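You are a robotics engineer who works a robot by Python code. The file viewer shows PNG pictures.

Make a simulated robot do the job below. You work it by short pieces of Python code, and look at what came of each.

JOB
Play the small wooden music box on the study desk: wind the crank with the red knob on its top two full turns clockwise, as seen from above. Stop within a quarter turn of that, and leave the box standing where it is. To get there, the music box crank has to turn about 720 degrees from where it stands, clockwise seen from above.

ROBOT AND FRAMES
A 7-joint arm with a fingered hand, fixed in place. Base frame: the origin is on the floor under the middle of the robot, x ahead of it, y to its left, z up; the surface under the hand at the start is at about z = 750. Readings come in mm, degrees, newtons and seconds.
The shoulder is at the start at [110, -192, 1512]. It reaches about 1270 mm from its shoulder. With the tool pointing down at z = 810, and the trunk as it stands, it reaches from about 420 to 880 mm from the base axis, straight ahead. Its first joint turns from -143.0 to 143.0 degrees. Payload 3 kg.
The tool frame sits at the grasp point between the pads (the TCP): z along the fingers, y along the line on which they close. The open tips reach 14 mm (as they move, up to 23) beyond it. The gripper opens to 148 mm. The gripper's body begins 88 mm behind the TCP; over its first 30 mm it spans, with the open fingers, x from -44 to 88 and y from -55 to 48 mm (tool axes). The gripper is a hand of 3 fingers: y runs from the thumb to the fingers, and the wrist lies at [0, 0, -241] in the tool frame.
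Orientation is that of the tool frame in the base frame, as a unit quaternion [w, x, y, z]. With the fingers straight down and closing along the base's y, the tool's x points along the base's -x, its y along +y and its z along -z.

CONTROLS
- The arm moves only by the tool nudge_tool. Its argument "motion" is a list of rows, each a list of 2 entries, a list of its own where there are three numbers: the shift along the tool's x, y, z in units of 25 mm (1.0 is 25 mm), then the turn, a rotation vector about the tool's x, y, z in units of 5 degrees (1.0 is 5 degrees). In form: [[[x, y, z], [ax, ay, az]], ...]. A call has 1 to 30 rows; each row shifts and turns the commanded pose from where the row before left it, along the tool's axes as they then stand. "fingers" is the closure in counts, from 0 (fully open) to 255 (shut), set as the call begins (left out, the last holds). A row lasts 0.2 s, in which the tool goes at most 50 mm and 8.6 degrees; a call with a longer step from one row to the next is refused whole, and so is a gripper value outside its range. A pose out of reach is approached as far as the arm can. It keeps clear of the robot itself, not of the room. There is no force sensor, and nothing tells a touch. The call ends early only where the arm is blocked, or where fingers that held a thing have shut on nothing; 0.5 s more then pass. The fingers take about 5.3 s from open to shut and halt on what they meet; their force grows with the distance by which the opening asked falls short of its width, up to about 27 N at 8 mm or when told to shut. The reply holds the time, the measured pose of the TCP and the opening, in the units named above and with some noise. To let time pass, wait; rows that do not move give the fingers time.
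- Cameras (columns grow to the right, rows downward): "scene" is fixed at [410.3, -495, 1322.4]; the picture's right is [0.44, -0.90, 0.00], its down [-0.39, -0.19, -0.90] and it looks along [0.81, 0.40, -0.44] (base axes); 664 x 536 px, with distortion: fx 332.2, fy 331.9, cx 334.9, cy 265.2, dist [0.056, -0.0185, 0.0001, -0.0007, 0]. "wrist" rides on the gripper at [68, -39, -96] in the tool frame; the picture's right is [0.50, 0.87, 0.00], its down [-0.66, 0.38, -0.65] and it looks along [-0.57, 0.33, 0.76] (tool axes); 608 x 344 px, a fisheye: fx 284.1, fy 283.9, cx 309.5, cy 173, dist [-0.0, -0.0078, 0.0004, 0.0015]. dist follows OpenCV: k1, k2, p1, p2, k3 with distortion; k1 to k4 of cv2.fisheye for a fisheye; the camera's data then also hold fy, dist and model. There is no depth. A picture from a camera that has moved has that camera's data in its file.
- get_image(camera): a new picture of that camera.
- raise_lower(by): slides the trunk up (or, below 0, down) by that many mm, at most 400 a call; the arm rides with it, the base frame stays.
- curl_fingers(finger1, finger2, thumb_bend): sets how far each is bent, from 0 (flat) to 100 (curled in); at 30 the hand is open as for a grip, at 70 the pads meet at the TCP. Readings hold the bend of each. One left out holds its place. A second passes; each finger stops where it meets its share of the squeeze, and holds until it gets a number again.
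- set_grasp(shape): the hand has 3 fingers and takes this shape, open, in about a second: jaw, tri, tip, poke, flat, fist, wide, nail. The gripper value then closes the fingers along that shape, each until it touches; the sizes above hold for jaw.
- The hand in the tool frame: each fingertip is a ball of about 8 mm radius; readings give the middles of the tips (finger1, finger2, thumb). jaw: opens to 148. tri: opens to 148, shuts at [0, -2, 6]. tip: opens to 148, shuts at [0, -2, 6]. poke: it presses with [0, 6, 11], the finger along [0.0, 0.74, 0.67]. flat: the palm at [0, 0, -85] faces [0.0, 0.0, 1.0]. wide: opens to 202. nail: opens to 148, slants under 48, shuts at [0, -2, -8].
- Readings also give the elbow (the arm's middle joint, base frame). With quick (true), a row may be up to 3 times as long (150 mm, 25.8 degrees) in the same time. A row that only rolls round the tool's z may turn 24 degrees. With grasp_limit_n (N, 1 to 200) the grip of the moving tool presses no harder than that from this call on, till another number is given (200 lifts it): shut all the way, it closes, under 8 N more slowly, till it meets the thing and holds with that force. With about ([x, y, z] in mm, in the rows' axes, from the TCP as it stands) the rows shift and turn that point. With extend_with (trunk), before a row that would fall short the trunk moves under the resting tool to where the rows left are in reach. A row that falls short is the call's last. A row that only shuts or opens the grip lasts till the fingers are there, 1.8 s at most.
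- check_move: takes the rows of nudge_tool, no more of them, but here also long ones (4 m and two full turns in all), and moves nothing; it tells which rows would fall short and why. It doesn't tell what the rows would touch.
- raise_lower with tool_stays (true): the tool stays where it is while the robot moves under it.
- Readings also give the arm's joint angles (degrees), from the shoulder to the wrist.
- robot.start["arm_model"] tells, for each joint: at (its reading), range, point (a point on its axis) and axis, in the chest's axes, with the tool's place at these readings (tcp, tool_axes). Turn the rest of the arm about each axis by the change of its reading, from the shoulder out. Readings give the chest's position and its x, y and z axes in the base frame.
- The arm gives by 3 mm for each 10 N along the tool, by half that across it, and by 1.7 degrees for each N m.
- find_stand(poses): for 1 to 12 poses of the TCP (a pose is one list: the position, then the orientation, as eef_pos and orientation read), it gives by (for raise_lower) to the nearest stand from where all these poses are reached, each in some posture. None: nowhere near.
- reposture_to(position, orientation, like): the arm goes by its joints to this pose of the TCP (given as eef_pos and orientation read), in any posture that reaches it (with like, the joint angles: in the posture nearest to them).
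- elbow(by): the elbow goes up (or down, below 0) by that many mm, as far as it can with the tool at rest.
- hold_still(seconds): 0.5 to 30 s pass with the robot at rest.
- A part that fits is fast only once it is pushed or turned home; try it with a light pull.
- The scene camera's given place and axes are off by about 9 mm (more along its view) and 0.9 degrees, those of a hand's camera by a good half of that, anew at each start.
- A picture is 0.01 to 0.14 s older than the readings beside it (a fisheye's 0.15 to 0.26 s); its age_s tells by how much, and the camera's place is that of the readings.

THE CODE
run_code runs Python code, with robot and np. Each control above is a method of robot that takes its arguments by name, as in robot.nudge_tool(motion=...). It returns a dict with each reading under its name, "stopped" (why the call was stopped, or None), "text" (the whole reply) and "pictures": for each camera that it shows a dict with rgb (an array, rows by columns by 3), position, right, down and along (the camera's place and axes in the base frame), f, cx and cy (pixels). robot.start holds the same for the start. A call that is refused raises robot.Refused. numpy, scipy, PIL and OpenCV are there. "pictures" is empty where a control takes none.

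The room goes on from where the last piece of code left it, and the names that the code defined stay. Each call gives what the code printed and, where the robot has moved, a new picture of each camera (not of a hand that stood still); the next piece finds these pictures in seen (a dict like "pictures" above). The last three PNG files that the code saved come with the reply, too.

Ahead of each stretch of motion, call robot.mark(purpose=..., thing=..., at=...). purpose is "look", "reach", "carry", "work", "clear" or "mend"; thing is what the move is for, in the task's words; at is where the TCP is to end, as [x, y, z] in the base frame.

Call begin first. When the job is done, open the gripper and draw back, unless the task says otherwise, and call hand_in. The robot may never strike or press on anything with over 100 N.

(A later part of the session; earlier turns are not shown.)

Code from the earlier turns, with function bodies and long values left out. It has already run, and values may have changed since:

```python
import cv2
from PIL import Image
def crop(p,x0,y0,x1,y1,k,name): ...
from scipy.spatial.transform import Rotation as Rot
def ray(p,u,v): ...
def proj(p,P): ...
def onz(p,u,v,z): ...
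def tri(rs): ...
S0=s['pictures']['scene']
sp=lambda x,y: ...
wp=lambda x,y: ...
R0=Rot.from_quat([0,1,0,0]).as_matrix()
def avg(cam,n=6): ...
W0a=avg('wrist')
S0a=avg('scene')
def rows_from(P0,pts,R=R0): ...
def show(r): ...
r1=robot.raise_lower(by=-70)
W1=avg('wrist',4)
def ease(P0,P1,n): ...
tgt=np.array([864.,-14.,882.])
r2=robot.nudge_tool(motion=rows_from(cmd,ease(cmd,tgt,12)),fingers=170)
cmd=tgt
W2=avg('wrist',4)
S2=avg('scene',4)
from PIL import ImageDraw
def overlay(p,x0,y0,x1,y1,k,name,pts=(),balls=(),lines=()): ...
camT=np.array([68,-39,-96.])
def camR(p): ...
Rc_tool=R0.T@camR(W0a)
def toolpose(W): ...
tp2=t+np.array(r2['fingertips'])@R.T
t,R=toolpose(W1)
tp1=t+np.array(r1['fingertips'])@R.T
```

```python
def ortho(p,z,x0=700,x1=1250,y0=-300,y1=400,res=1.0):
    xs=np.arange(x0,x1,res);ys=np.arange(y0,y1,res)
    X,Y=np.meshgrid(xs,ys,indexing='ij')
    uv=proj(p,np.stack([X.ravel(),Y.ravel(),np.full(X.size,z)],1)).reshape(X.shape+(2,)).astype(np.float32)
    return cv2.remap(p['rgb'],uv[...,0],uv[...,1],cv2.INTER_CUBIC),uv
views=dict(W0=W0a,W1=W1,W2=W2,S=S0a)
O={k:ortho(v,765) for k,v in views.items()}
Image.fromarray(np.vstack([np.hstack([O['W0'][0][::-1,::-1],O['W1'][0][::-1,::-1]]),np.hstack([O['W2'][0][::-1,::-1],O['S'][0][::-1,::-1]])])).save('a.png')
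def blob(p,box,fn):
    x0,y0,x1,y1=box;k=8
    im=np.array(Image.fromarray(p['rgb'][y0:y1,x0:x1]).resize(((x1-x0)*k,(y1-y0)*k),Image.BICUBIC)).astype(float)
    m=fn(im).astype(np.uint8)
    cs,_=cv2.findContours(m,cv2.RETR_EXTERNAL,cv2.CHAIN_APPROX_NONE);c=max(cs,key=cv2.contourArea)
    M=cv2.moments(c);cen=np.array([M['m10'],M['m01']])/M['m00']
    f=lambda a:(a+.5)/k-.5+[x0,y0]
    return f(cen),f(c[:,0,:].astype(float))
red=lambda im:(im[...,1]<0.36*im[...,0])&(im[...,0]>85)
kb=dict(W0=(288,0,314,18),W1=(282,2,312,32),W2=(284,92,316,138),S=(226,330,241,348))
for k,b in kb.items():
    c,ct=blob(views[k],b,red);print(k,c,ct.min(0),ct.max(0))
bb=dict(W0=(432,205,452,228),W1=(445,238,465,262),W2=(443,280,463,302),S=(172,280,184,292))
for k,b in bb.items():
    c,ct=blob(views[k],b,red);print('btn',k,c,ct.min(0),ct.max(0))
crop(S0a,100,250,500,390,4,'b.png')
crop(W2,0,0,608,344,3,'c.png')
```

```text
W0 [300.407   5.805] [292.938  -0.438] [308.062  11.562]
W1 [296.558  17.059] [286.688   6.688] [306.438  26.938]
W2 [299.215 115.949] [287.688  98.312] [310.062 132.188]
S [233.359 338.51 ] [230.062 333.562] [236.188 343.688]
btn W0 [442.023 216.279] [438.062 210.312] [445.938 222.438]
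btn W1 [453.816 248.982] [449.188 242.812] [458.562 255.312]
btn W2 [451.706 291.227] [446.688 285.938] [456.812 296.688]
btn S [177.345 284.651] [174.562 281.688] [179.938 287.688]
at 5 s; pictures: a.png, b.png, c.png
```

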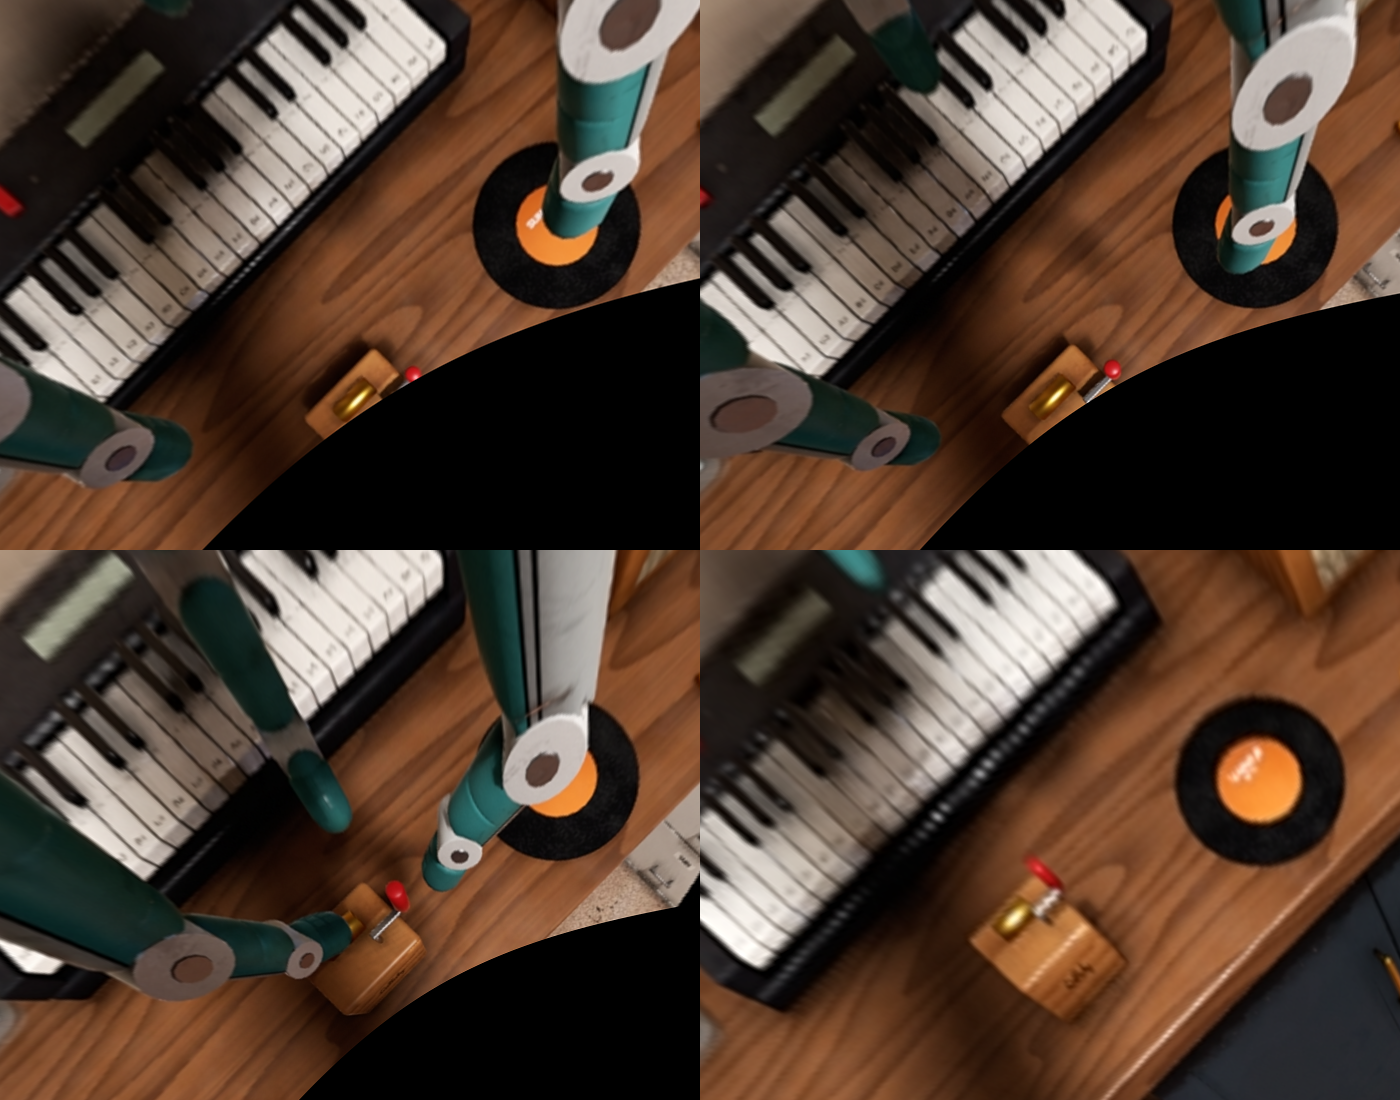

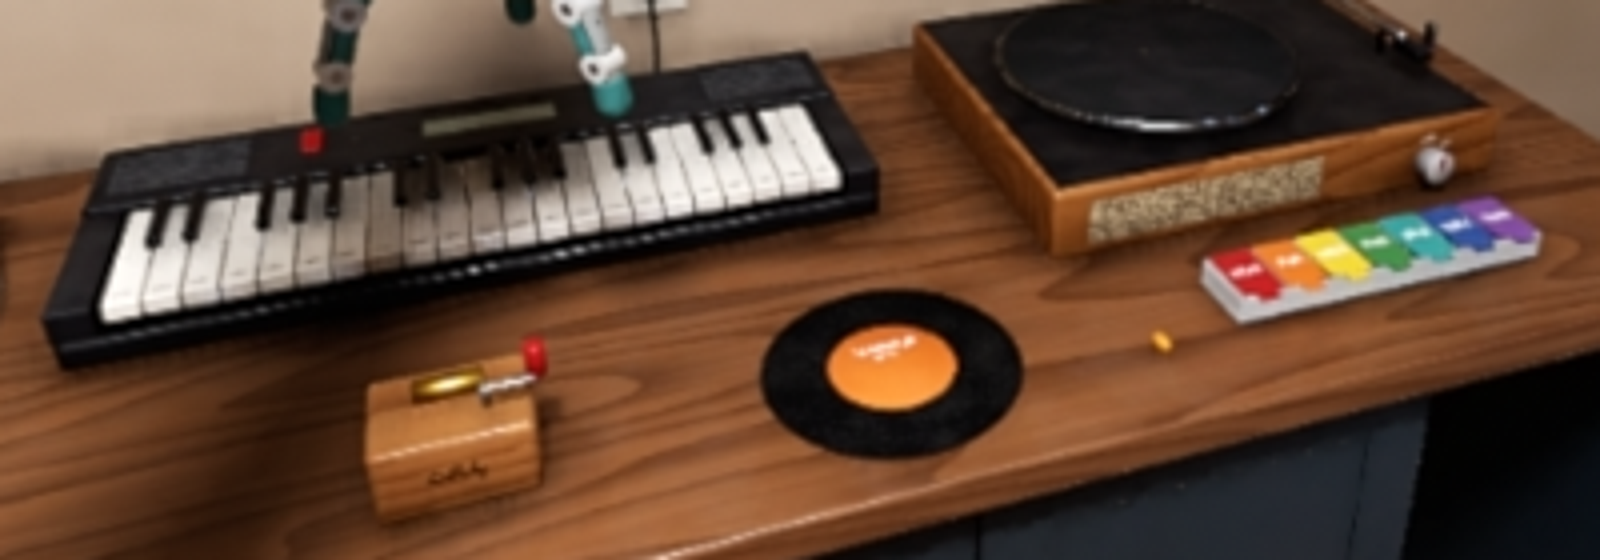

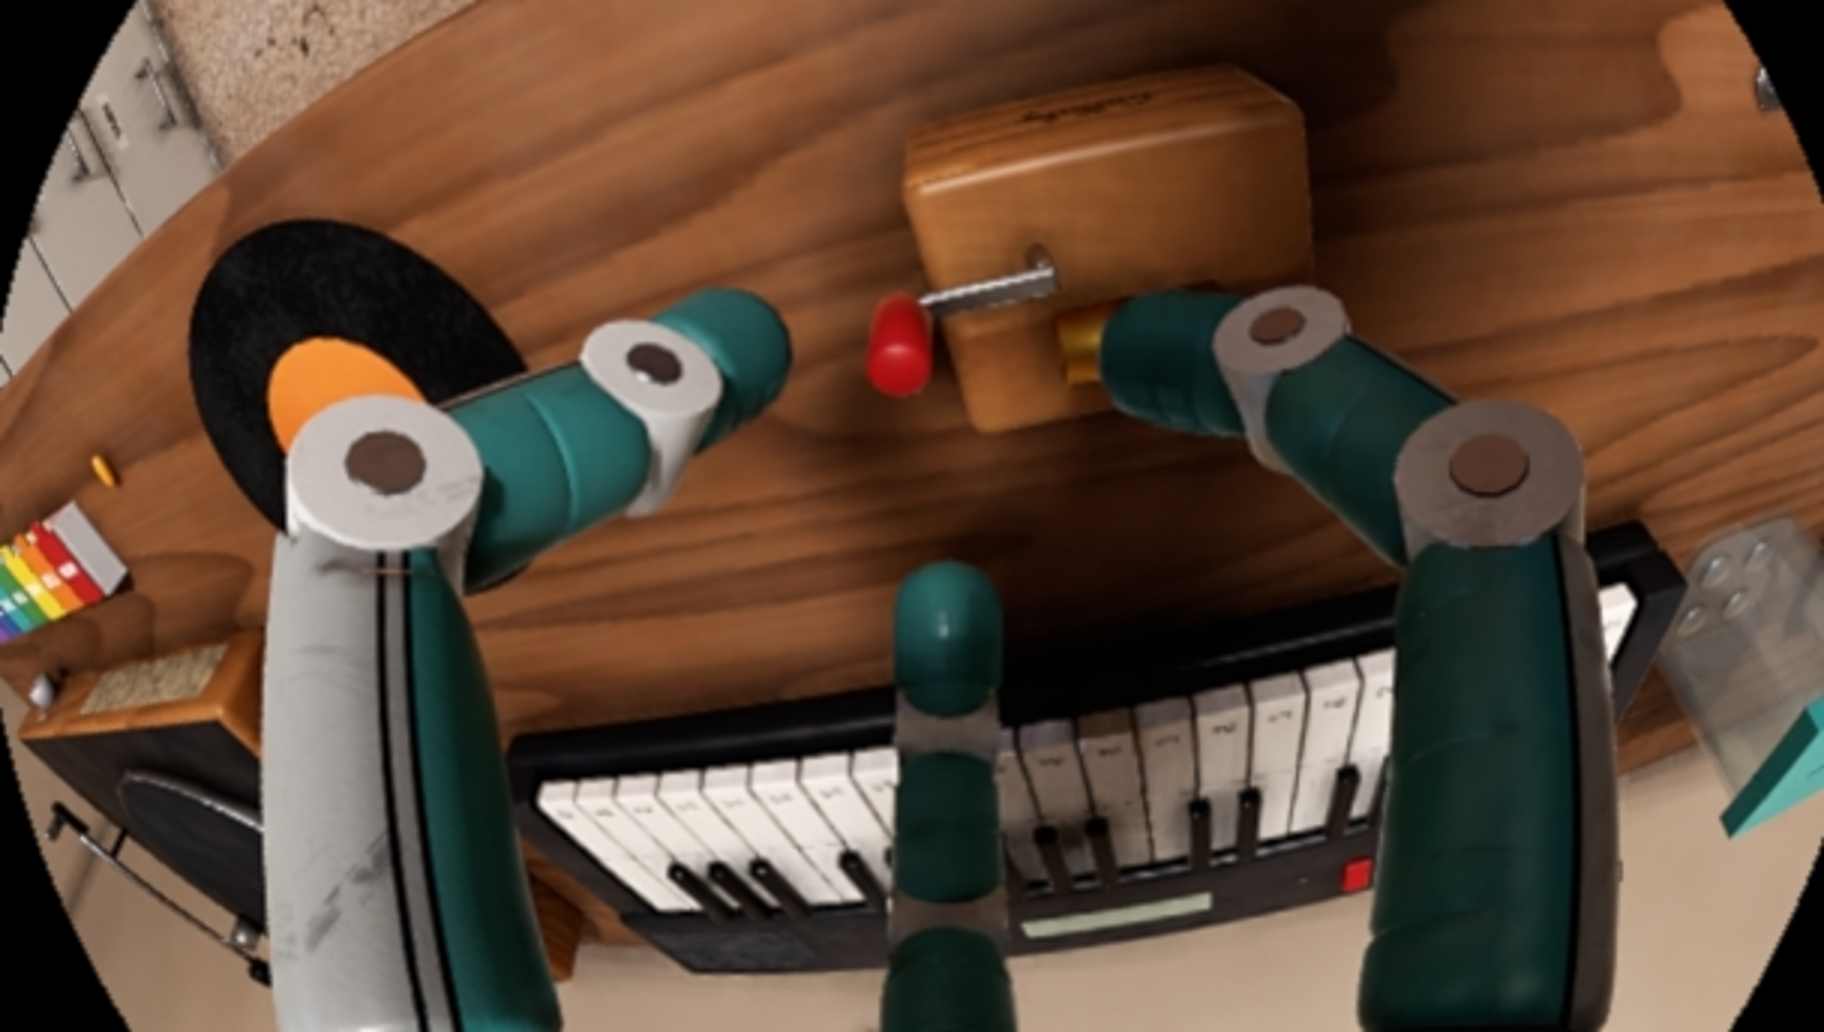

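```python
from scipy.optimize import least_squares
views=dict(W0=W0a,W1=W1,W2=W2,S=S0a)
# dense matches on planes through ortho views
def hp(im):
    g=np.log(cv2.cvtColor(im,cv2.COLOR_RGB2GRAY).astype(np.float32)+8)
    return cv2.GaussianBlur(g,(0,0),1.5)-cv2.GaussianBlur(g,(0,0),7)
tracks=[]
for z in (750,795):
    O={k:ortho(v,z) for k,v in views.items()};H={k:hp(o[0]) for k,o in O.items()}
    ref=H['W1'];h=16;sr=16
    ev=cv2.cornerMinEigenVal(ref,21)
    for i in range(40,510,20):
        for j in range(40,660,20):
            T=ref[i-h:i+h+1,j-h:j+h+1]
            if O['W1'][0][i-h-5:i+h+6,j-h-5:j+h+6].max(2).min()==0 and z==750: continue
            tr={'W1':O['W1'][1][i,j]}
            for k in('W0','W2','S'):
                c=cv2.matchTemplate(H[k][i-h-sr:i+h+sr+1,j-h-sr:j+h+sr+1],T,cv2.TM_CCOEFF_NORMED)
                a,b=np.unravel_index(c.argmax(),c.shape)
                if c[a,b]<0.85 or min(a,b)<2 or max(a,b)>2*sr-2: continue
                g=np.array([c[a+1,b]-c[a-1,b],c[a,b+1]-c[a,b-1]])/2
                xy=(c[a+1,b+1]-c[a+1,b-1]-c[a-1,b+1]+c[a-1,b-1])/4
                Hs=np.array([[c[a+1,b]+c[a-1,b]-2*c[a,b],xy],[xy,c[a,b+1]+c[a,b-1]-2*c[a,b]]])
                e=np.linalg.eigvalsh(-Hs)
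                if e[0]<0.012: continue
                d=-np.linalg.solve(Hs,g)
                uv=proj(views[k],[700+i+a-sr+d[0],-300+j+b-sr+d[1],z])[0]
                if uv[1]>12: tr[k]=uv
            if len(tr)>=3 and tr['W1'][1]>12: tracks.append(tr)
print(len(tracks),sum('S' in t for t in tracks))
px=lambda x,y,k,x0=0,y0=0:np.array([x0+x/k-.5,y0+y/k-.5])
tracks.append({k:blob(views[k],b,red)[0] for k,b in bb.items() if k!='W2'})
org=lambda im:(im[...,0]>170)&(im[...,2]<60)&(im[...,1]>90)
tracks.append(dict(W0=px(196,266,3),W2=px(105,470,3),S=px(1161,341,4,100,250)))
tracks.append({k:blob(views[k],b,red)[0] for k,b in kb.items() if k!='W0'})
X0=np.array([tri([ray(views[k],*uv) for k,uv in t.items()])[0] for t in tracks])
tp={k:toolpose(views[k]) for k in('W0','W1','W2')}
tp['W0']=((tp['W0'][0]+[906.1,13.8,997.8])/2,tp['W0'][1]);tp['W1']=((tp['W1'][0]+r1['eef_pos'])/2,tp['W1'][1]);tp['W2']=((tp['W2'][0]+r2['eef_pos'])/2,tp['W2'][1])
def mk(p,pos,R):
    q=dict(p);q['position']=pos;q['right'],q['down'],q['along']=R.T;return q
def wcam(p,t,R,w): return mk(p,t+R@(camT+w[:3]),R@Rc_tool@Rot.from_rotvec(w[3:6],degrees=True).as_matrix())
def scam(p,w): return mk(p,S0['position']+w[:3],camR(S0)@Rot.from_rotvec(w[3:6],degrees=True).as_matrix())
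def build(x):
    C={};P={}
    for i,k in enumerate(('W0','W1','W2')):
        e=x[12+6*i:18+6*i];P[k]=(tp[k][0]+e[:3],Rot.from_rotvec(e[3:],degrees=True).as_matrix()@tp[k][1])
        C[k]=wcam(views[k],*P[k],x[:6])
    C['S']=scam(S0a,x[6:12]);return C,P
tipobs=[('W1','W1',r1,[px(1233,125,3,80,30),px(704,685,3,80,30),px(176,123,3,80,30)],1.5),
        ('W2','W2',r2,[px(1190,290,6,190,70),px(756,806,6,190,70),px(313,285,6,190,70)],1.2),
        ('S','W0',r1,[px(182,775,8,160,180),px(560,578,8,160,180),px(747,755,8,160,180)],0.5),
        ('S','W2',r2,[px(322,450,9,175,280),px(490,322,9,175,280),px(568,437,9,175,280)],0.5)]
def res(x,full=False):
    C,P=build(x);X=x[32:].reshape(-1,3);out=[]
    out+=[x[:3]/4,x[3:6]/.4,x[6:9]/8,x[9:12]/.7]
    for i in range(3): out+=[x[12+6*i:15+6*i]/.7,x[15+6*i:18+6*i]/.1]
    out.append(x[30:32]/1.5)
    tt=[]
    for c,k,r,uv,sg in tipobs:
        f=np.array(r['fingertips']);rad=f*[1,1,0];rad/=np.linalg.norm(rad,axis=1)[:,None]
        f=f+rad*x[30]+[0,0,x[31]]
        e=proj(C[c],P[k][0]+f@P[k][1].T)-np.array(uv);tt.append(e);out.append(e.ravel()/sg)
    for k in C:
        idx=[i for i,t in enumerate(tracks) if k in t]
        e=(proj(C[k],X[idx])-np.array([tracks[i][k] for i in idx])).ravel()/.4
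        out.append(np.sign(e)*np.sqrt(2*np.log1p(e*e/2)))
    if full: return tt
    return np.concatenate(out)
sol=least_squares(res,np.r_[np.zeros(32),X0.ravel()],max_nfev=40);xb=sol.x
np.set_printoptions(precision=2,suppress=True)
sd=np.sqrt(np.diag(np.linalg.pinv(sol.jac.T@sol.jac)))
print(xb[:30].reshape(-1,6),xb[30:32],sd[:12]);print(res(xb,True));print(np.sort(xb[32:].reshape(-1,3)[:,2]));print('knob',xb[-3:],sd[-3:],np.sqrt(np.mean(sol.fun**2)))
C,P=build(xb)
```

```text
77 36
[[-6.69  1.08  3.16  0.14 -0.19 -0.01]
 [ 3.4   1.67 -2.44 -0.03  0.79  0.17]
 [ 0.74 -0.24  0.1   0.05 -0.   -0.01]
 [-0.49  0.62  1.51  0.02  0.01  0.03]
 [-0.27 -0.39 -1.59 -0.08 -0.01 -0.01]] [ 0.93 -0.53] [0.71 0.68 1.56 0.22 0.26 0.18 3.76 3.76 3.88 0.24 0.24 0.22]
[array([[ 1.84,  1.4 ],
       [-0.1 , -0.41],
       [-0.89,  1.82]]), array([[-1.52, -0.48],
       [-0.61,  0.42],
       [ 1.33, -1.08]]), array([[-0.53,  0.63],
       [ 0.43, -0.02],
       [-0.03,  0.3 ]]), array([[ 0.13, -0.18],
       [-0.19, -0.13],
       [ 0.11, -0.09]])]
[742.93 748.13 748.94 749.52 749.75 749.89 749.93 749.98 750.12 750.27
 750.96 751.34 751.37 751.46 751.62 751.66 752.2  752.57 752.82 752.85
 753.03 753.1  753.13 754.16 754.59 755.01 776.88 781.78 782.61 783.3
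 783.37 787.4  787.43 789.67 791.07 791.64 793.72 793.96 794.03 794.44
 794.69 794.85 795.44 795.48 795.85 795.87 795.99 796.09 796.1  796.15
 796.16 796.16 796.37 796.42 796.43 796.5  796.55 796.68 796.73 796.74
 796.79 797.07 797.26 797.58 797.66 797.69 797.91 799.14 800.29 800.83
 801.2  801.45 801.48 802.36 802.39 802.53 802.78 802.9  806.36 828.66]
knob [875.62 -15.74 828.66] [0.85 0.71 2.08] 0.5849708659360423
at 5 s; pictures: none, as the robot has not moved
```

```python
w2c=lambda x,y:px(x,y,14,280,70); w2a=lambda x,y:px(x,y,4,150,0); w1=lambda x,y:px(x,y,6,250,0)
T=lambda **k:tri([ray(C[n],*uv) for n,uv in k.items()])
print('FRtop',T(W2=w2a(603,252),S=sp(705,425)));print('FLtop',T(W2=w2a(1138,148),S=sp(196,545)))
print('BRtop',T(W2=w2a(706,581),W1=w1(428,368),W0=wp(314,330)));print('BLtop',T(W1=w1(1048,250),W0=wp(980,192),S=sp(207,315)))
print('FRbot',T(W2=w2a(610,178),S=sp(722,610)));print('FLbot',T(W2=w2a(1042,82),S=sp(245,730)))
print('arm end',T(W2=w2c(1005,330),S=sp(538,330)));print('shaft base',T(W2=w2c(918,215),S=sp(560,368)))
print('knob top ball',T(W2=w2c(275,722),W1=w1(281,106),S=sp(702,205)))
print('knob bottom ball',T(W2=w2c(288,520),S=sp(708,262)))
for z in(794,798,802): print('base',onz(C['W2'],*w2c(918,215),z))
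for z in(808,812,816): print('arm',onz(C['W2'],*w2c(1005,335),z),onz(C['W2'],*w2c(440,465),z),onz(C['W1'],*w1(560,15),z),onz(C['W1'],*w1(340,68),z))
for k in kb:
    ct=blob(views[k],kb[k],red)[1];K=xb[-3:]
    print(k,np.linalg.norm(K-C[k]['position']),(ct.max(0)-ct.min(0))*np.linalg.norm(K-C[k]['position'])/C[k]['f'])
```

```text
FRtop (array([856.56, -27.05, 797.74]), [0.5155787255347047, 0.5155787255348221])
FLtop (array([793.26,  35.89, 797.37]), [0.7115789944180662, 0.7115789944182408])
BRtop (array([902.88,  20.39, 798.91]), [0.6729034755240768, 0.14248999957230063, 0.5442755696795135])
BLtop (array([840.2 ,  82.09, 798.76]), [0.5496214038990935, 0.539781958041241, 0.34411930716994393])
FRbot (array([854.94, -26.94, 753.59]), [0.4312627205696507, 0.43126272056952203])
FLbot (array([792.49,  32.52, 754.36]), [0.3561325283992996, 0.35613252839932463])
arm end (array([854.07,   9.  , 809.98]), [0.20374766796897537, 0.20374766796896226])
shaft base (array([853.77,   4.88, 802.38]), [0.35826921138356654, 0.3582692113834307])
knob top ball (array([875.48, -15.86, 833.33]), [0.9607041584021248, 0.6082964870797023, 0.4835839830359608])
knob bottom ball (array([874.33, -16.27, 819.99]), [0.21193366370383446, 0.2119336637039258])
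base [856.01   7.84 794.  ]
base [854.81   6.54 798.  ]
base [853.61   5.23 802.  ]
arm [854.76  10.   808.  ] [873.72  -8.79 808.  ] [851.68   7.95 808.  ] [871.28 -11.28 808.  ]
arm [853.49   8.54 812.  ] [872.   -9.8 812. ] [851.53   7.36 812.  ] [870.77 -11.52 812.  ]
arm [852.22   7.08 816.  ] [870.27 -10.81 816.  ] [851.38   6.77 816.  ] [870.26 -11.76 816.  ]
W0 263.75990953504066 [14.04 11.14]
W1 197.58224325498725 [13.74 14.08]
W2 166.4308640757026 [13.11 19.84]
S 826.3343520164462 [15.24 25.19]
at 5 s; pictures: none, as the robot has not moved
```

```python
print(P['W2'][0])
cmd=P['W2'][0].copy()
tgt=np.array([875.4,-15.9,834.0])
robot.mark(purpose="reach",thing="red knob of the music box crank",at=tgt.tolist())
sm=lambda t:(lambda u:u*u*(3-2*u))(np.clip(t,0,1))
pts=[cmd+(tgt-cmd)*[sm(t/.65),sm(t/.65),sm(t)] for t in np.linspace(0,1,9)[1:]]
r3=robot.nudge_tool(motion=rows_from(cmd,pts),fingers=205);cmd=tgt;show(r3)
def look(r,n=4):
    W=avg('wrist',n);S=avg('scene',n);t,R=toolpose(W)
    print('tcp by cam',t,'read',r['eef_pos'],'rot',Rot.from_matrix(R@R0.T).as_rotvec(degrees=True))
    t=(t+r['eef_pos'])/2
    return wcam(W,t,R,xb[:6]),scam(S,xb[6:12]),t,R
W3,S3,t3,R3=look(r3)
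K=np.array([875.4,-15.9]);A=np.array([854.6,6.5])
tp3=t3+np.array(r3['fingertips'])@R3.T
bl=[(q_,8.5) for q_ in tp3]+[(np.r_[K,833.3],6.8),(np.r_[K,820],6.8)]
overlay(W3,230,90,430,240,7,'a.png',[np.r_[A,798.5],np.r_[A,812]],bl)
overlay(S3,185,300,265,385,11,'b.png',[np.r_[A,798.5],np.r_[A,812]],bl)
```

```text
[863.49 -12.73 881.07]
{'stopped': None, 'time_s': 6.9, 'eef_pos': [874.2, -14.8, 835.9], 'orientation': [-0.001, 0.0, 1.0, 0.001], 'width': 29.6, 'shape': 'jaw', 'bend': [63.0, 63.0, 62.0], 'fingertips': [[18.8, 10.8, 4.6], [-19.2, 11.2, 4.1], [-0.4, -22.4, 6.3]], 'joint angles': [20.9, 29.6, -23.1, -2.2, -0.7, -26.8, -64.6], 'elbow': [652.2, -119.4, 1224.0], "joints allow a turn about the tool's z of": [250.0, -100.0], 'trunk travel left (down, up)': [-559.0, 331.0], 'chest position': [3.9, -1.5, 1357.4]}
tcp by cam [874.94 -13.97 835.47] read [874.2, -14.8, 835.9] rot [ 0.16  0.04 -0.03]
at 7 s; pictures: scene, wrist, a.png, b.png
```

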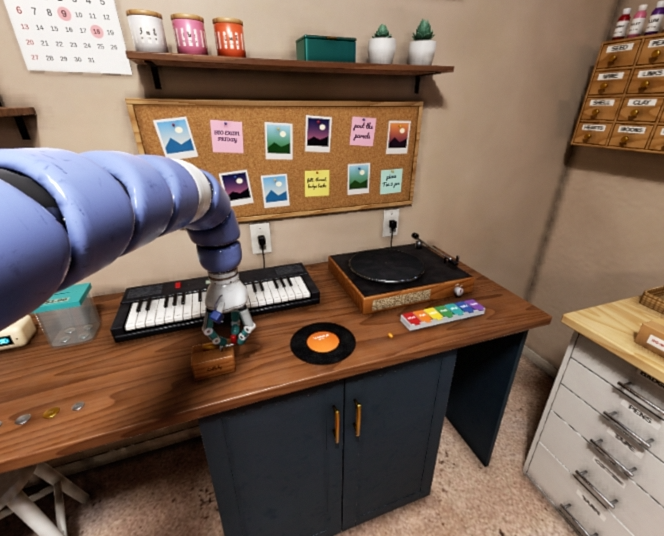

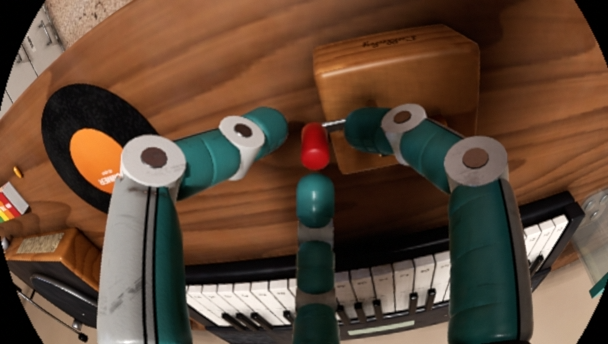

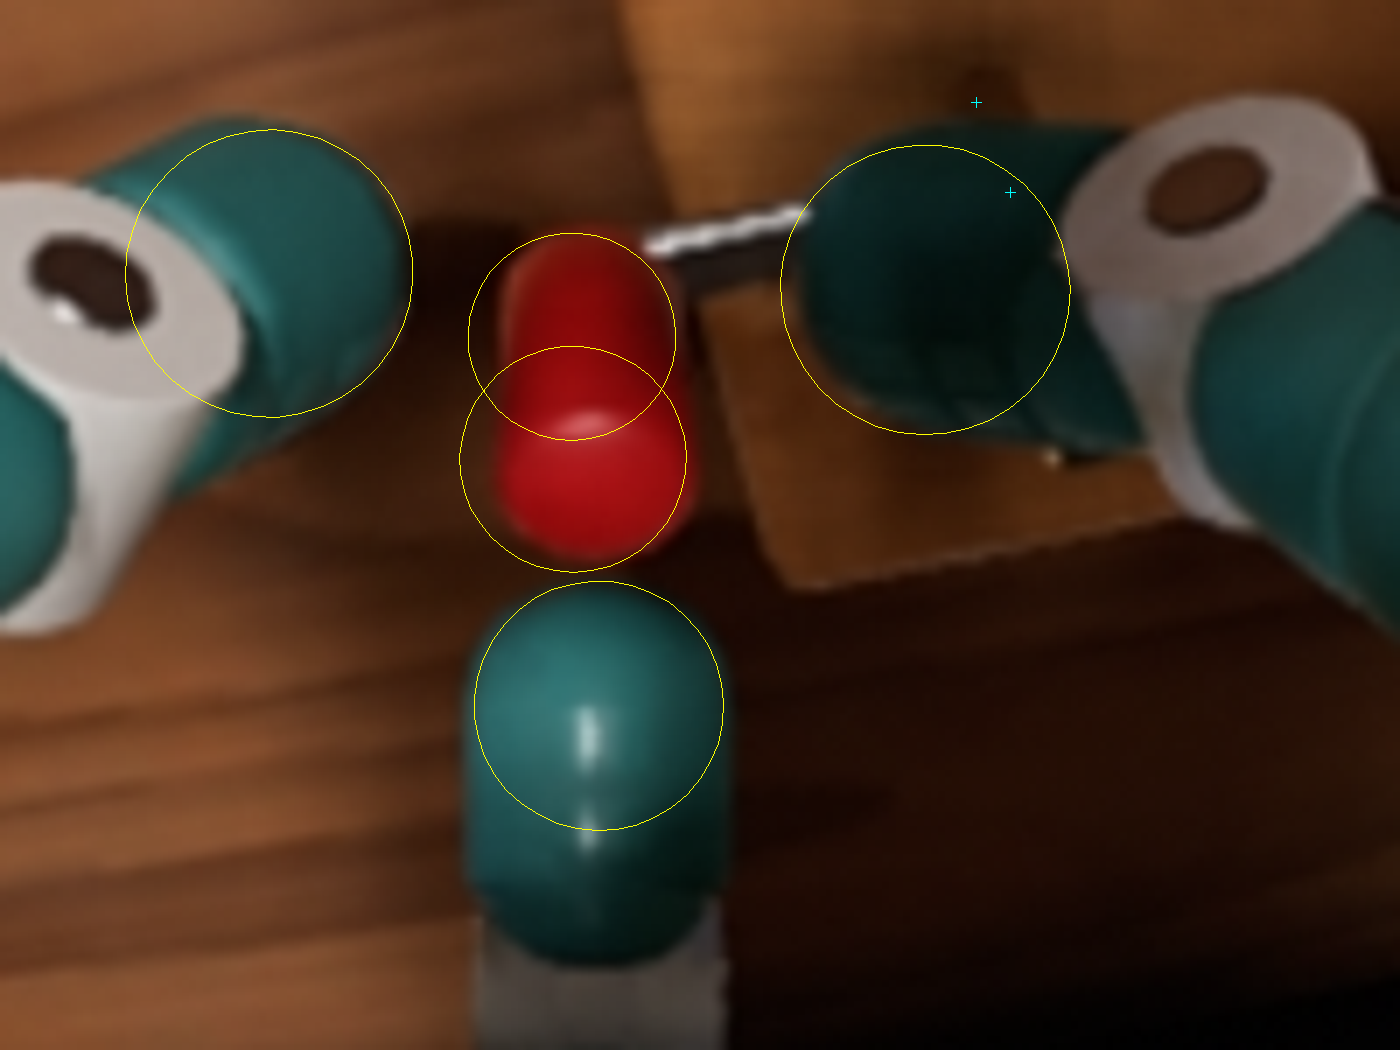

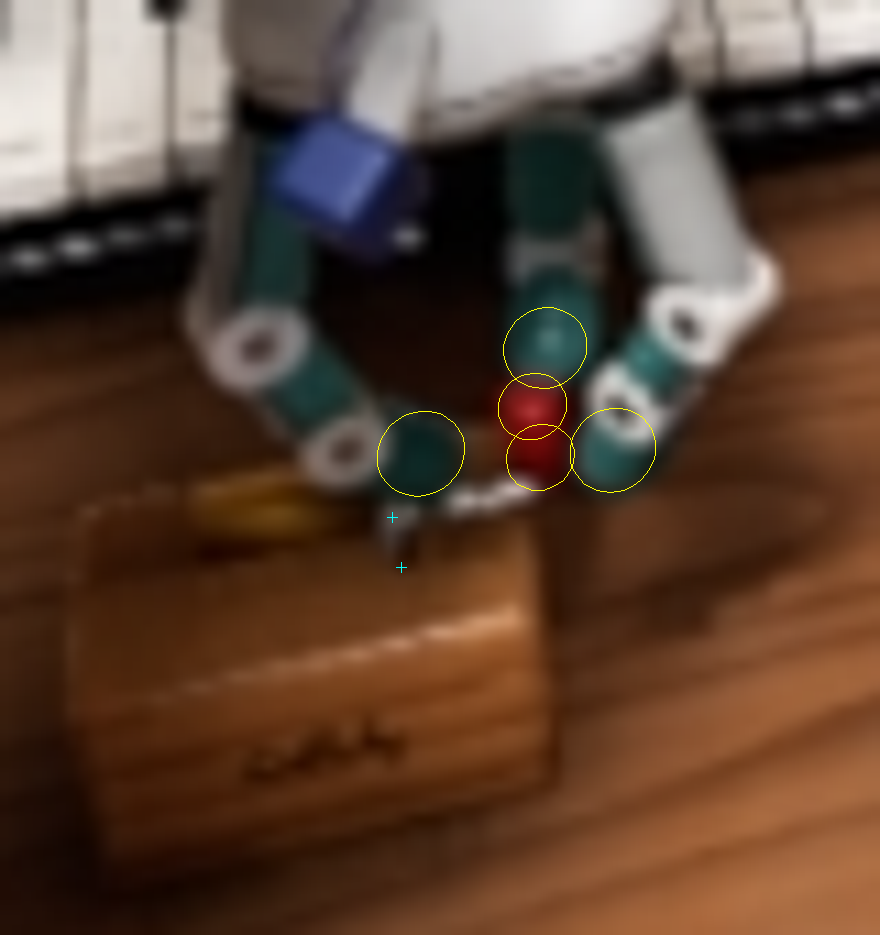

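```python
tgt=cmd+[0,0,-1.5]
robot.mark(purpose="reach",thing="red knob of the music box crank",at=tgt.tolist())
r4=robot.nudge_tool(motion=rows_from(cmd,[tgt,tgt]),fingers=255,grasp_limit_n=4);cmd=tgt;show(r4)
W4,S4,t4,R4=look(r4)
BX=np.array([[856.5,-27.0],[793.3,35.6],[840.2,82.3],[903,20.3],[856.5,-27.0]])
def boxlines(z=798.3):
    return [np.concatenate([np.linspace(np.r_[BX[i],z],np.r_[BX[i+1],z],10) for i in range(4)])]
def ov(W,S,t,R,r):
    tp_=t+np.array(r['fingertips'])@R.T
    overlay(W,200,10,500,240,5,'a.png',[np.r_[A,798.5],np.r_[A,812]],[(q_,8.5) for q_ in tp_],boxlines())
    overlay(S,180,300,265,390,10,'b.png',[np.r_[A,798.5],np.r_[A,812]],[],boxlines())
ov(W4,S4,t4,R4,r4)
```

```text
{'stopped': None, 'time_s': 7.8, 'eef_pos': [875.7, -16.3, 835.5], 'orientation': [-0.001, 0.0, 1.0, 0.0], 'width': 8.0, 'shape': 'jaw', 'bend': [67.0, 67.0, 69.0], 'fingertips': [[12.1, 7.3, 6.6], [-11.7, 7.1, 5.6], [0.3, -12.1, 5.4]], 'joint angles': [20.7, 29.6, -22.9, -2.2, -0.8, -26.8, -64.7], 'elbow': [652.4, -121.7, 1220.4], "joints allow a turn about the tool's z of": [250.0, -100.0], 'trunk travel left (down, up)': [-559.0, 331.0], 'chest position': [3.9, -1.6, 1357.4]}
tcp by cam [875.13 -16.71 833.25] read [875.7, -16.3, 835.5] rot [ 0.07  0.09 -0.11]
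at 8 s; pictures: scene, wrist, a.png, b.png
```

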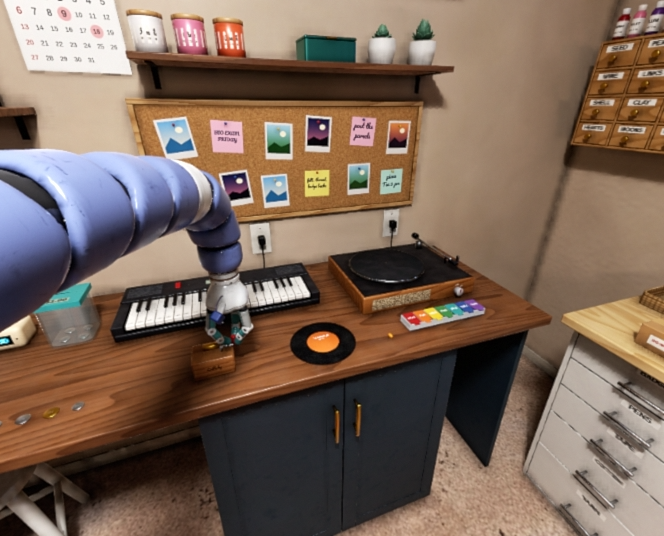

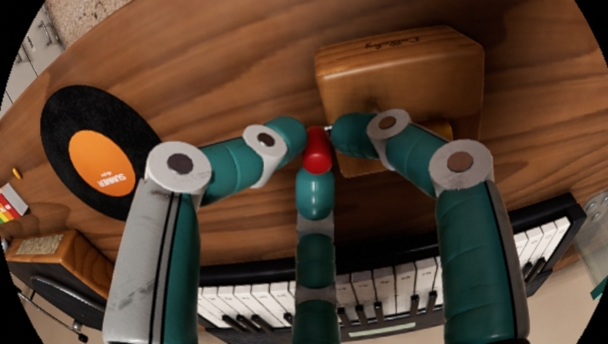

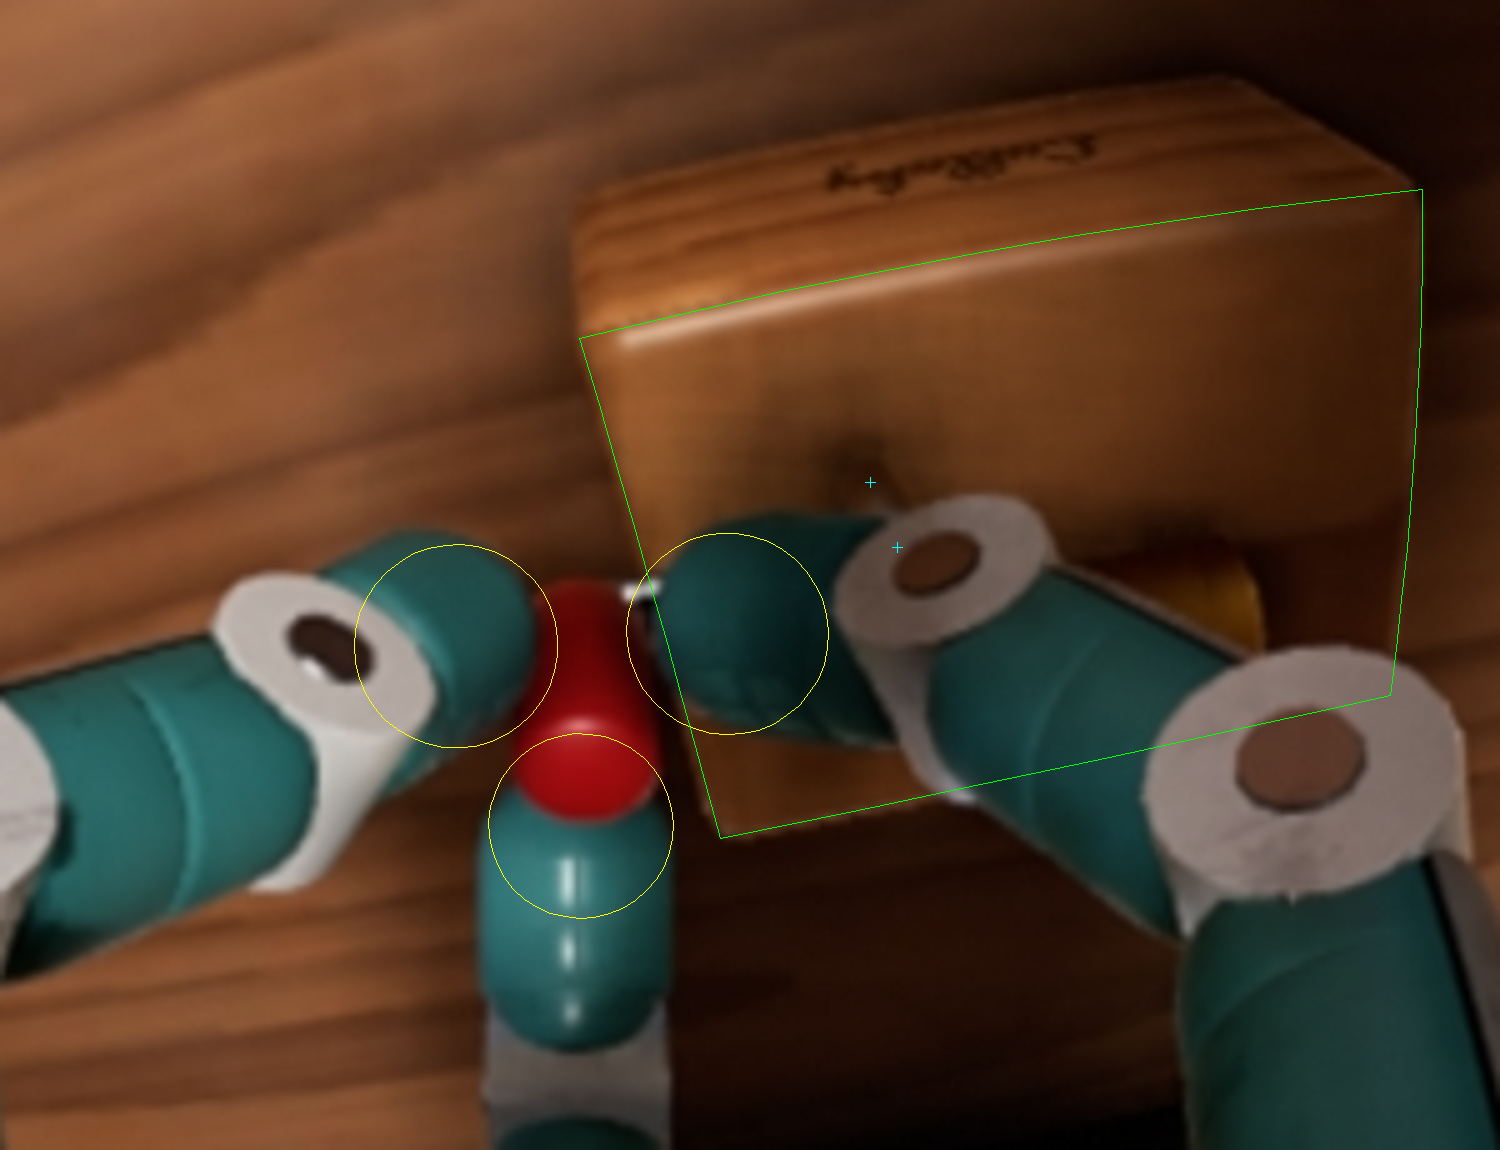

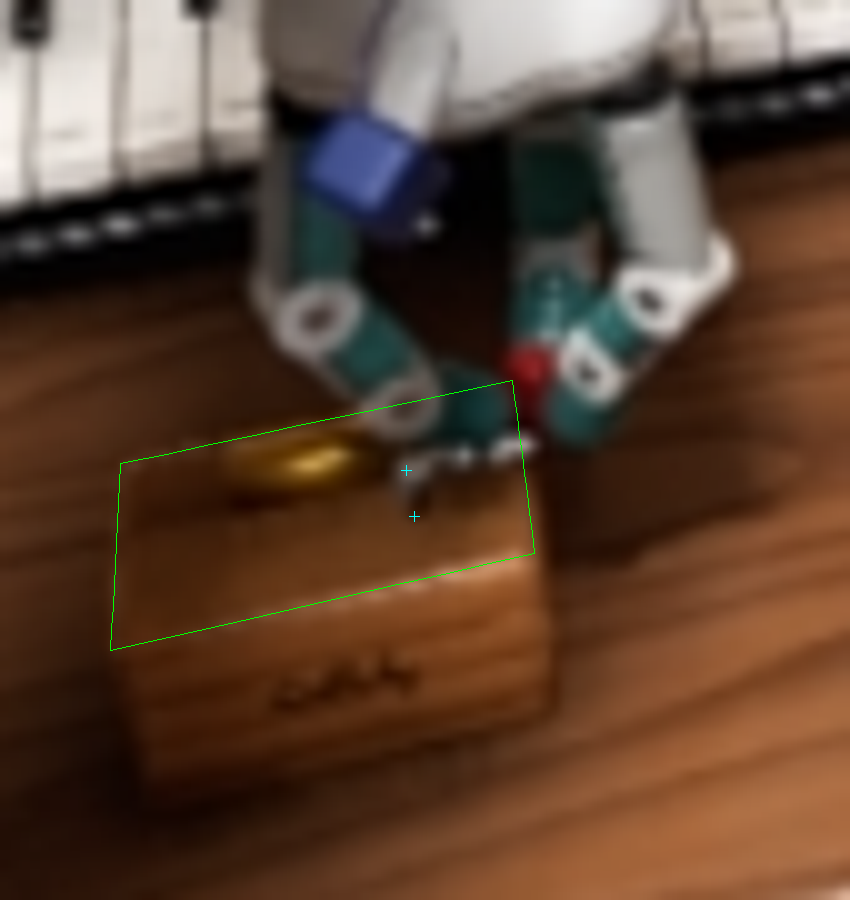

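```python
RAD=30.2;a0=-45.0
u=lambda a:np.array([np.cos(np.radians(a)),np.sin(np.radians(a)),0])
CEN=cmd-RAD*u(a0);done=0.
print(CEN)
def wind(steps):
    global cmd,done
    an=done+np.cumsum(steps);pts=[CEN+RAD*u(a0-a) for a in an]
    rows=rows_from(cmd,pts)
    c=robot.check_move(motion=rows)['text']
    assert c.startswith('every row'),c
    robot.mark(purpose="work",thing="music box crank",at=pts[-1].tolist())
    r=robot.nudge_tool(motion=rows);show(r)
    cmd=pts[-1];done=an[-1];print('cmd',cmd,done);return r
r5=wind([4,8]+[10.7]*9+[7.7,4])
W5,S5,t5,R5=look(r5);ov(W5,S5,t5,R5,r5)
```

```text
[854.05   5.45 832.5 ]
{'stopped': None, 'time_s': 11.1, 'eef_pos': [824.2, -2.9, 835.3], 'orientation': [-0.001, 0.001, 1.0, 0.0], 'width': 8.7, 'shape': 'jaw', 'bend': [68.0, 68.0, 69.0], 'fingertips': [[11.5, 6.0, 6.3], [-11.6, 4.9, 5.1], [-0.3, -9.2, 4.9]], 'joint angles': [31.3, 31.8, -32.0, -4.6, 5.1, -24.6, -58.9], 'elbow': [620.3, -123.2, 1243.2], "joints allow a turn about the tool's z of": [240.0, -110.0], 'trunk travel left (down, up)': [-559.0, 331.0], 'chest position': [3.8, -1.7, 1357.4]}
cmd [824.87  -2.36 832.5 ] 120.00000000000001
tcp by cam [823.49  -2.5  832.88] read [824.2, -2.9, 835.3] rot [ 0.12  0.09 -0.07]
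at 11 s; pictures: scene, wrist, a.png, b.png
```

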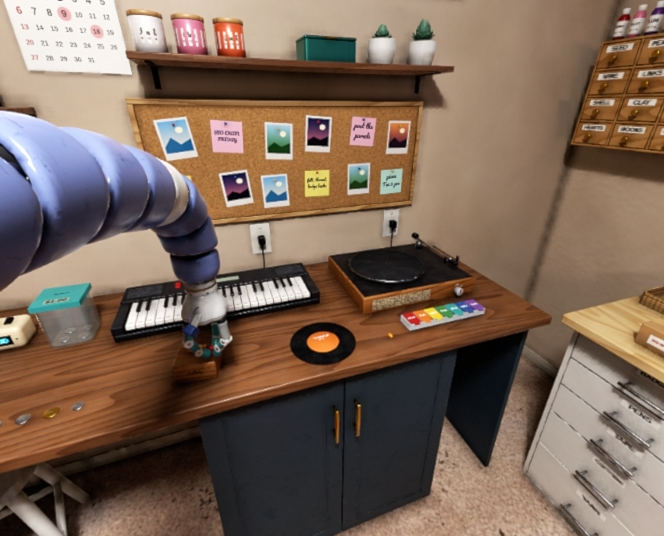

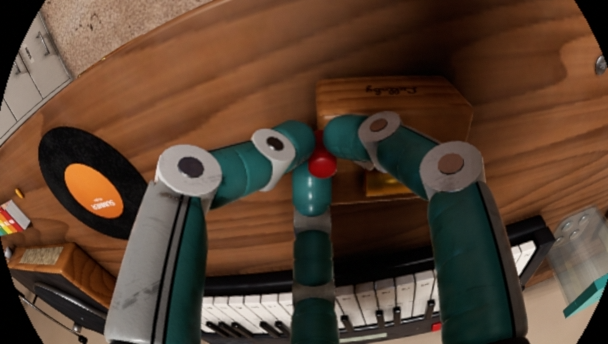

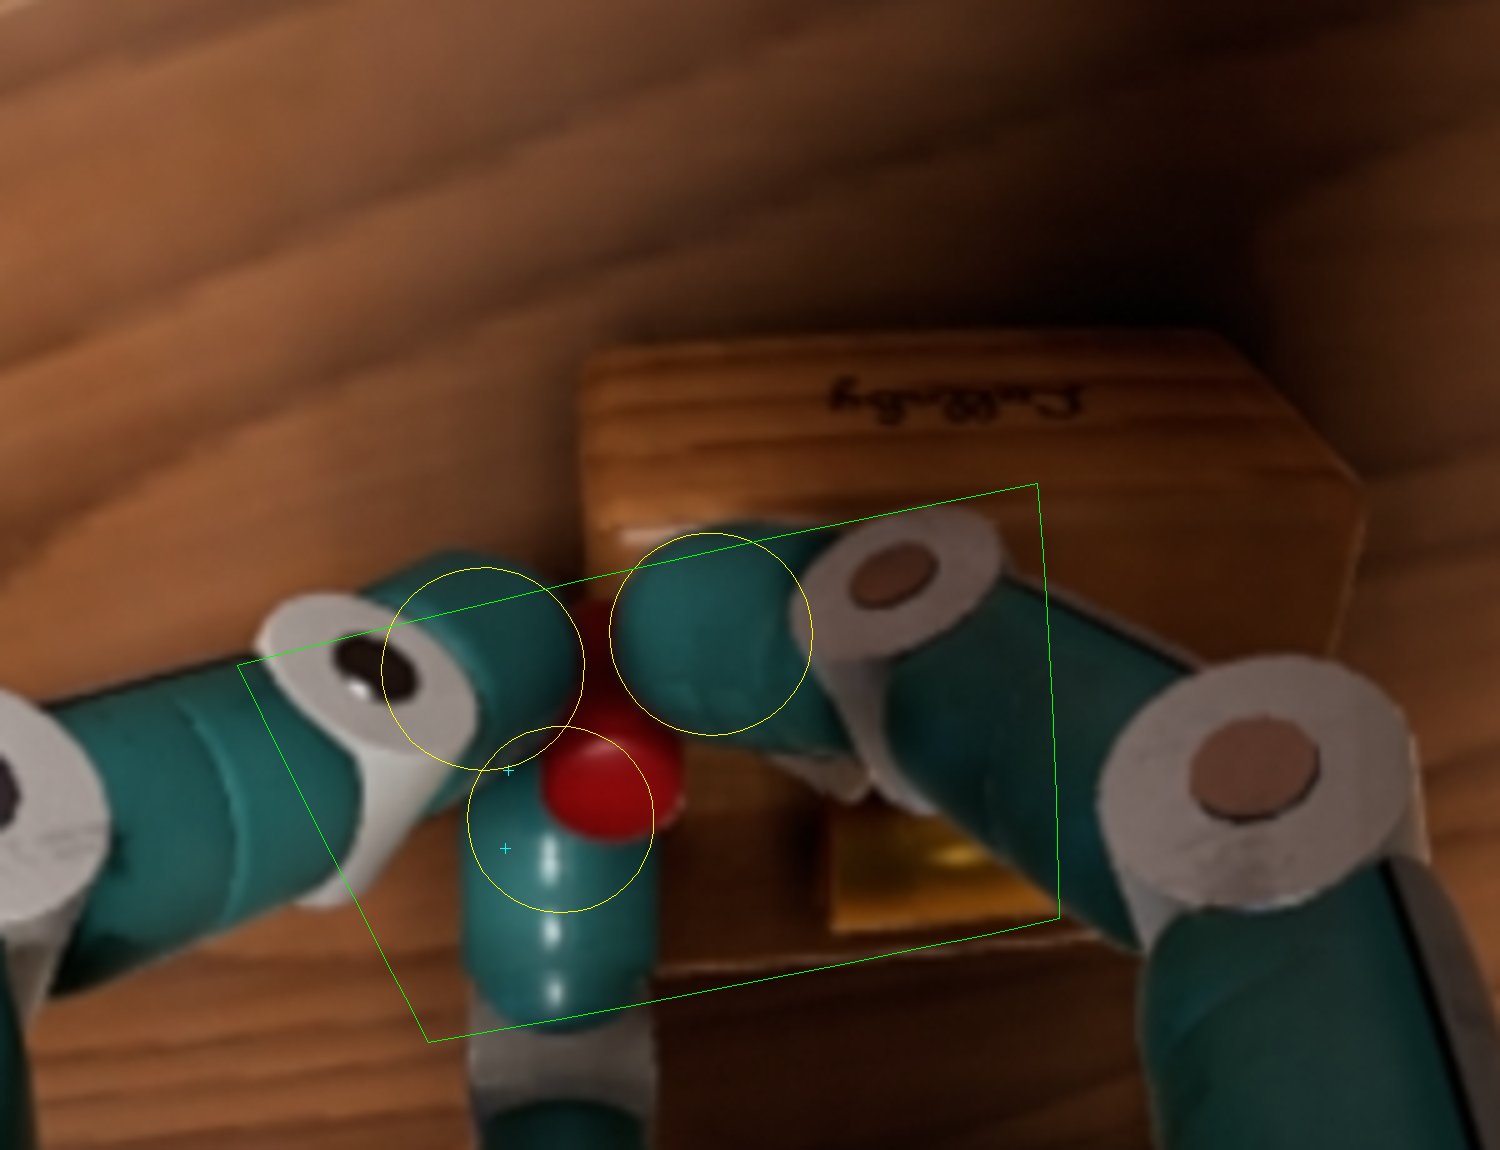

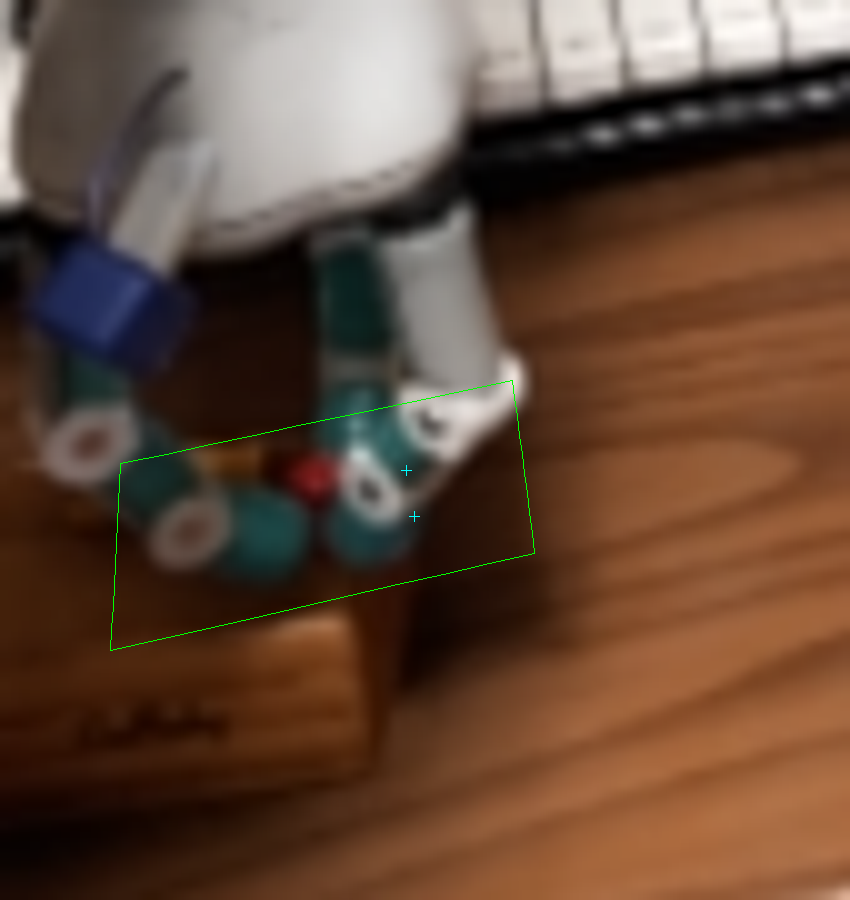

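```python
w5=lambda x,y:px(x,y,5,200,10)
for n,q_,z in [('FRbot',(585,350),750.5),('FLbot',(1218,328),750.5),('FRtop',(585,525),798),('FLtop',(1370,490),798),('back1',(660,977),798),('back2',(1090,943),798),('left',(1338,650),798),('armend',(855,803),812)]:
    print(n,onz(W5,*w5(*q_),z))
for n,q_,z in [('FRbot',(580,195),750.5),('FLbot',(1235,72),750.5),('FRtop',(578,338),798),('FLtop',(1422,188),798)]:
    print('before',n,onz(W4,*w5(*q_),z))
print('knob',onz(W5,*w5(612,770),833.5),onz(W4,*w5(586,752),833.5))
def bright(p,g=0.6):
    q=dict(p);q['rgb']=(255*(p['rgb']/255.)**g).astype(np.uint8);return q
W5b=avg('wrist',12);S5b=avg('scene',12)
crop(bright(W5b),280,60,490,220,7,'a.png');crop(bright(S5b),160,320,245,395,12,'b.png')
```

```text
FRbot [821.62  -1.57 750.5 ]
FLbot [770.22  70.62 750.5 ]
FRtop [822.55  -2.19 798.  ]
FLtop [770.76  70.26 798.  ]
back1 [875.9  41.2 798. ]
back2 [841.65  90.08 798.  ]
left [788.26  83.76 798.  ]
armend [830.29  35.89 812.  ]
before FRbot [855.01 -26.84 750.5 ]
before FLbot [792.21  34.54 750.5 ]
before FRtop [856.65 -27.09 798.  ]
before FLtop [793.17  35.66 798.  ]
knob [825.15   1.19 833.5 ] [876.35 -15.39 833.5 ]
at 11 s; pictures: a.png, b.png
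```

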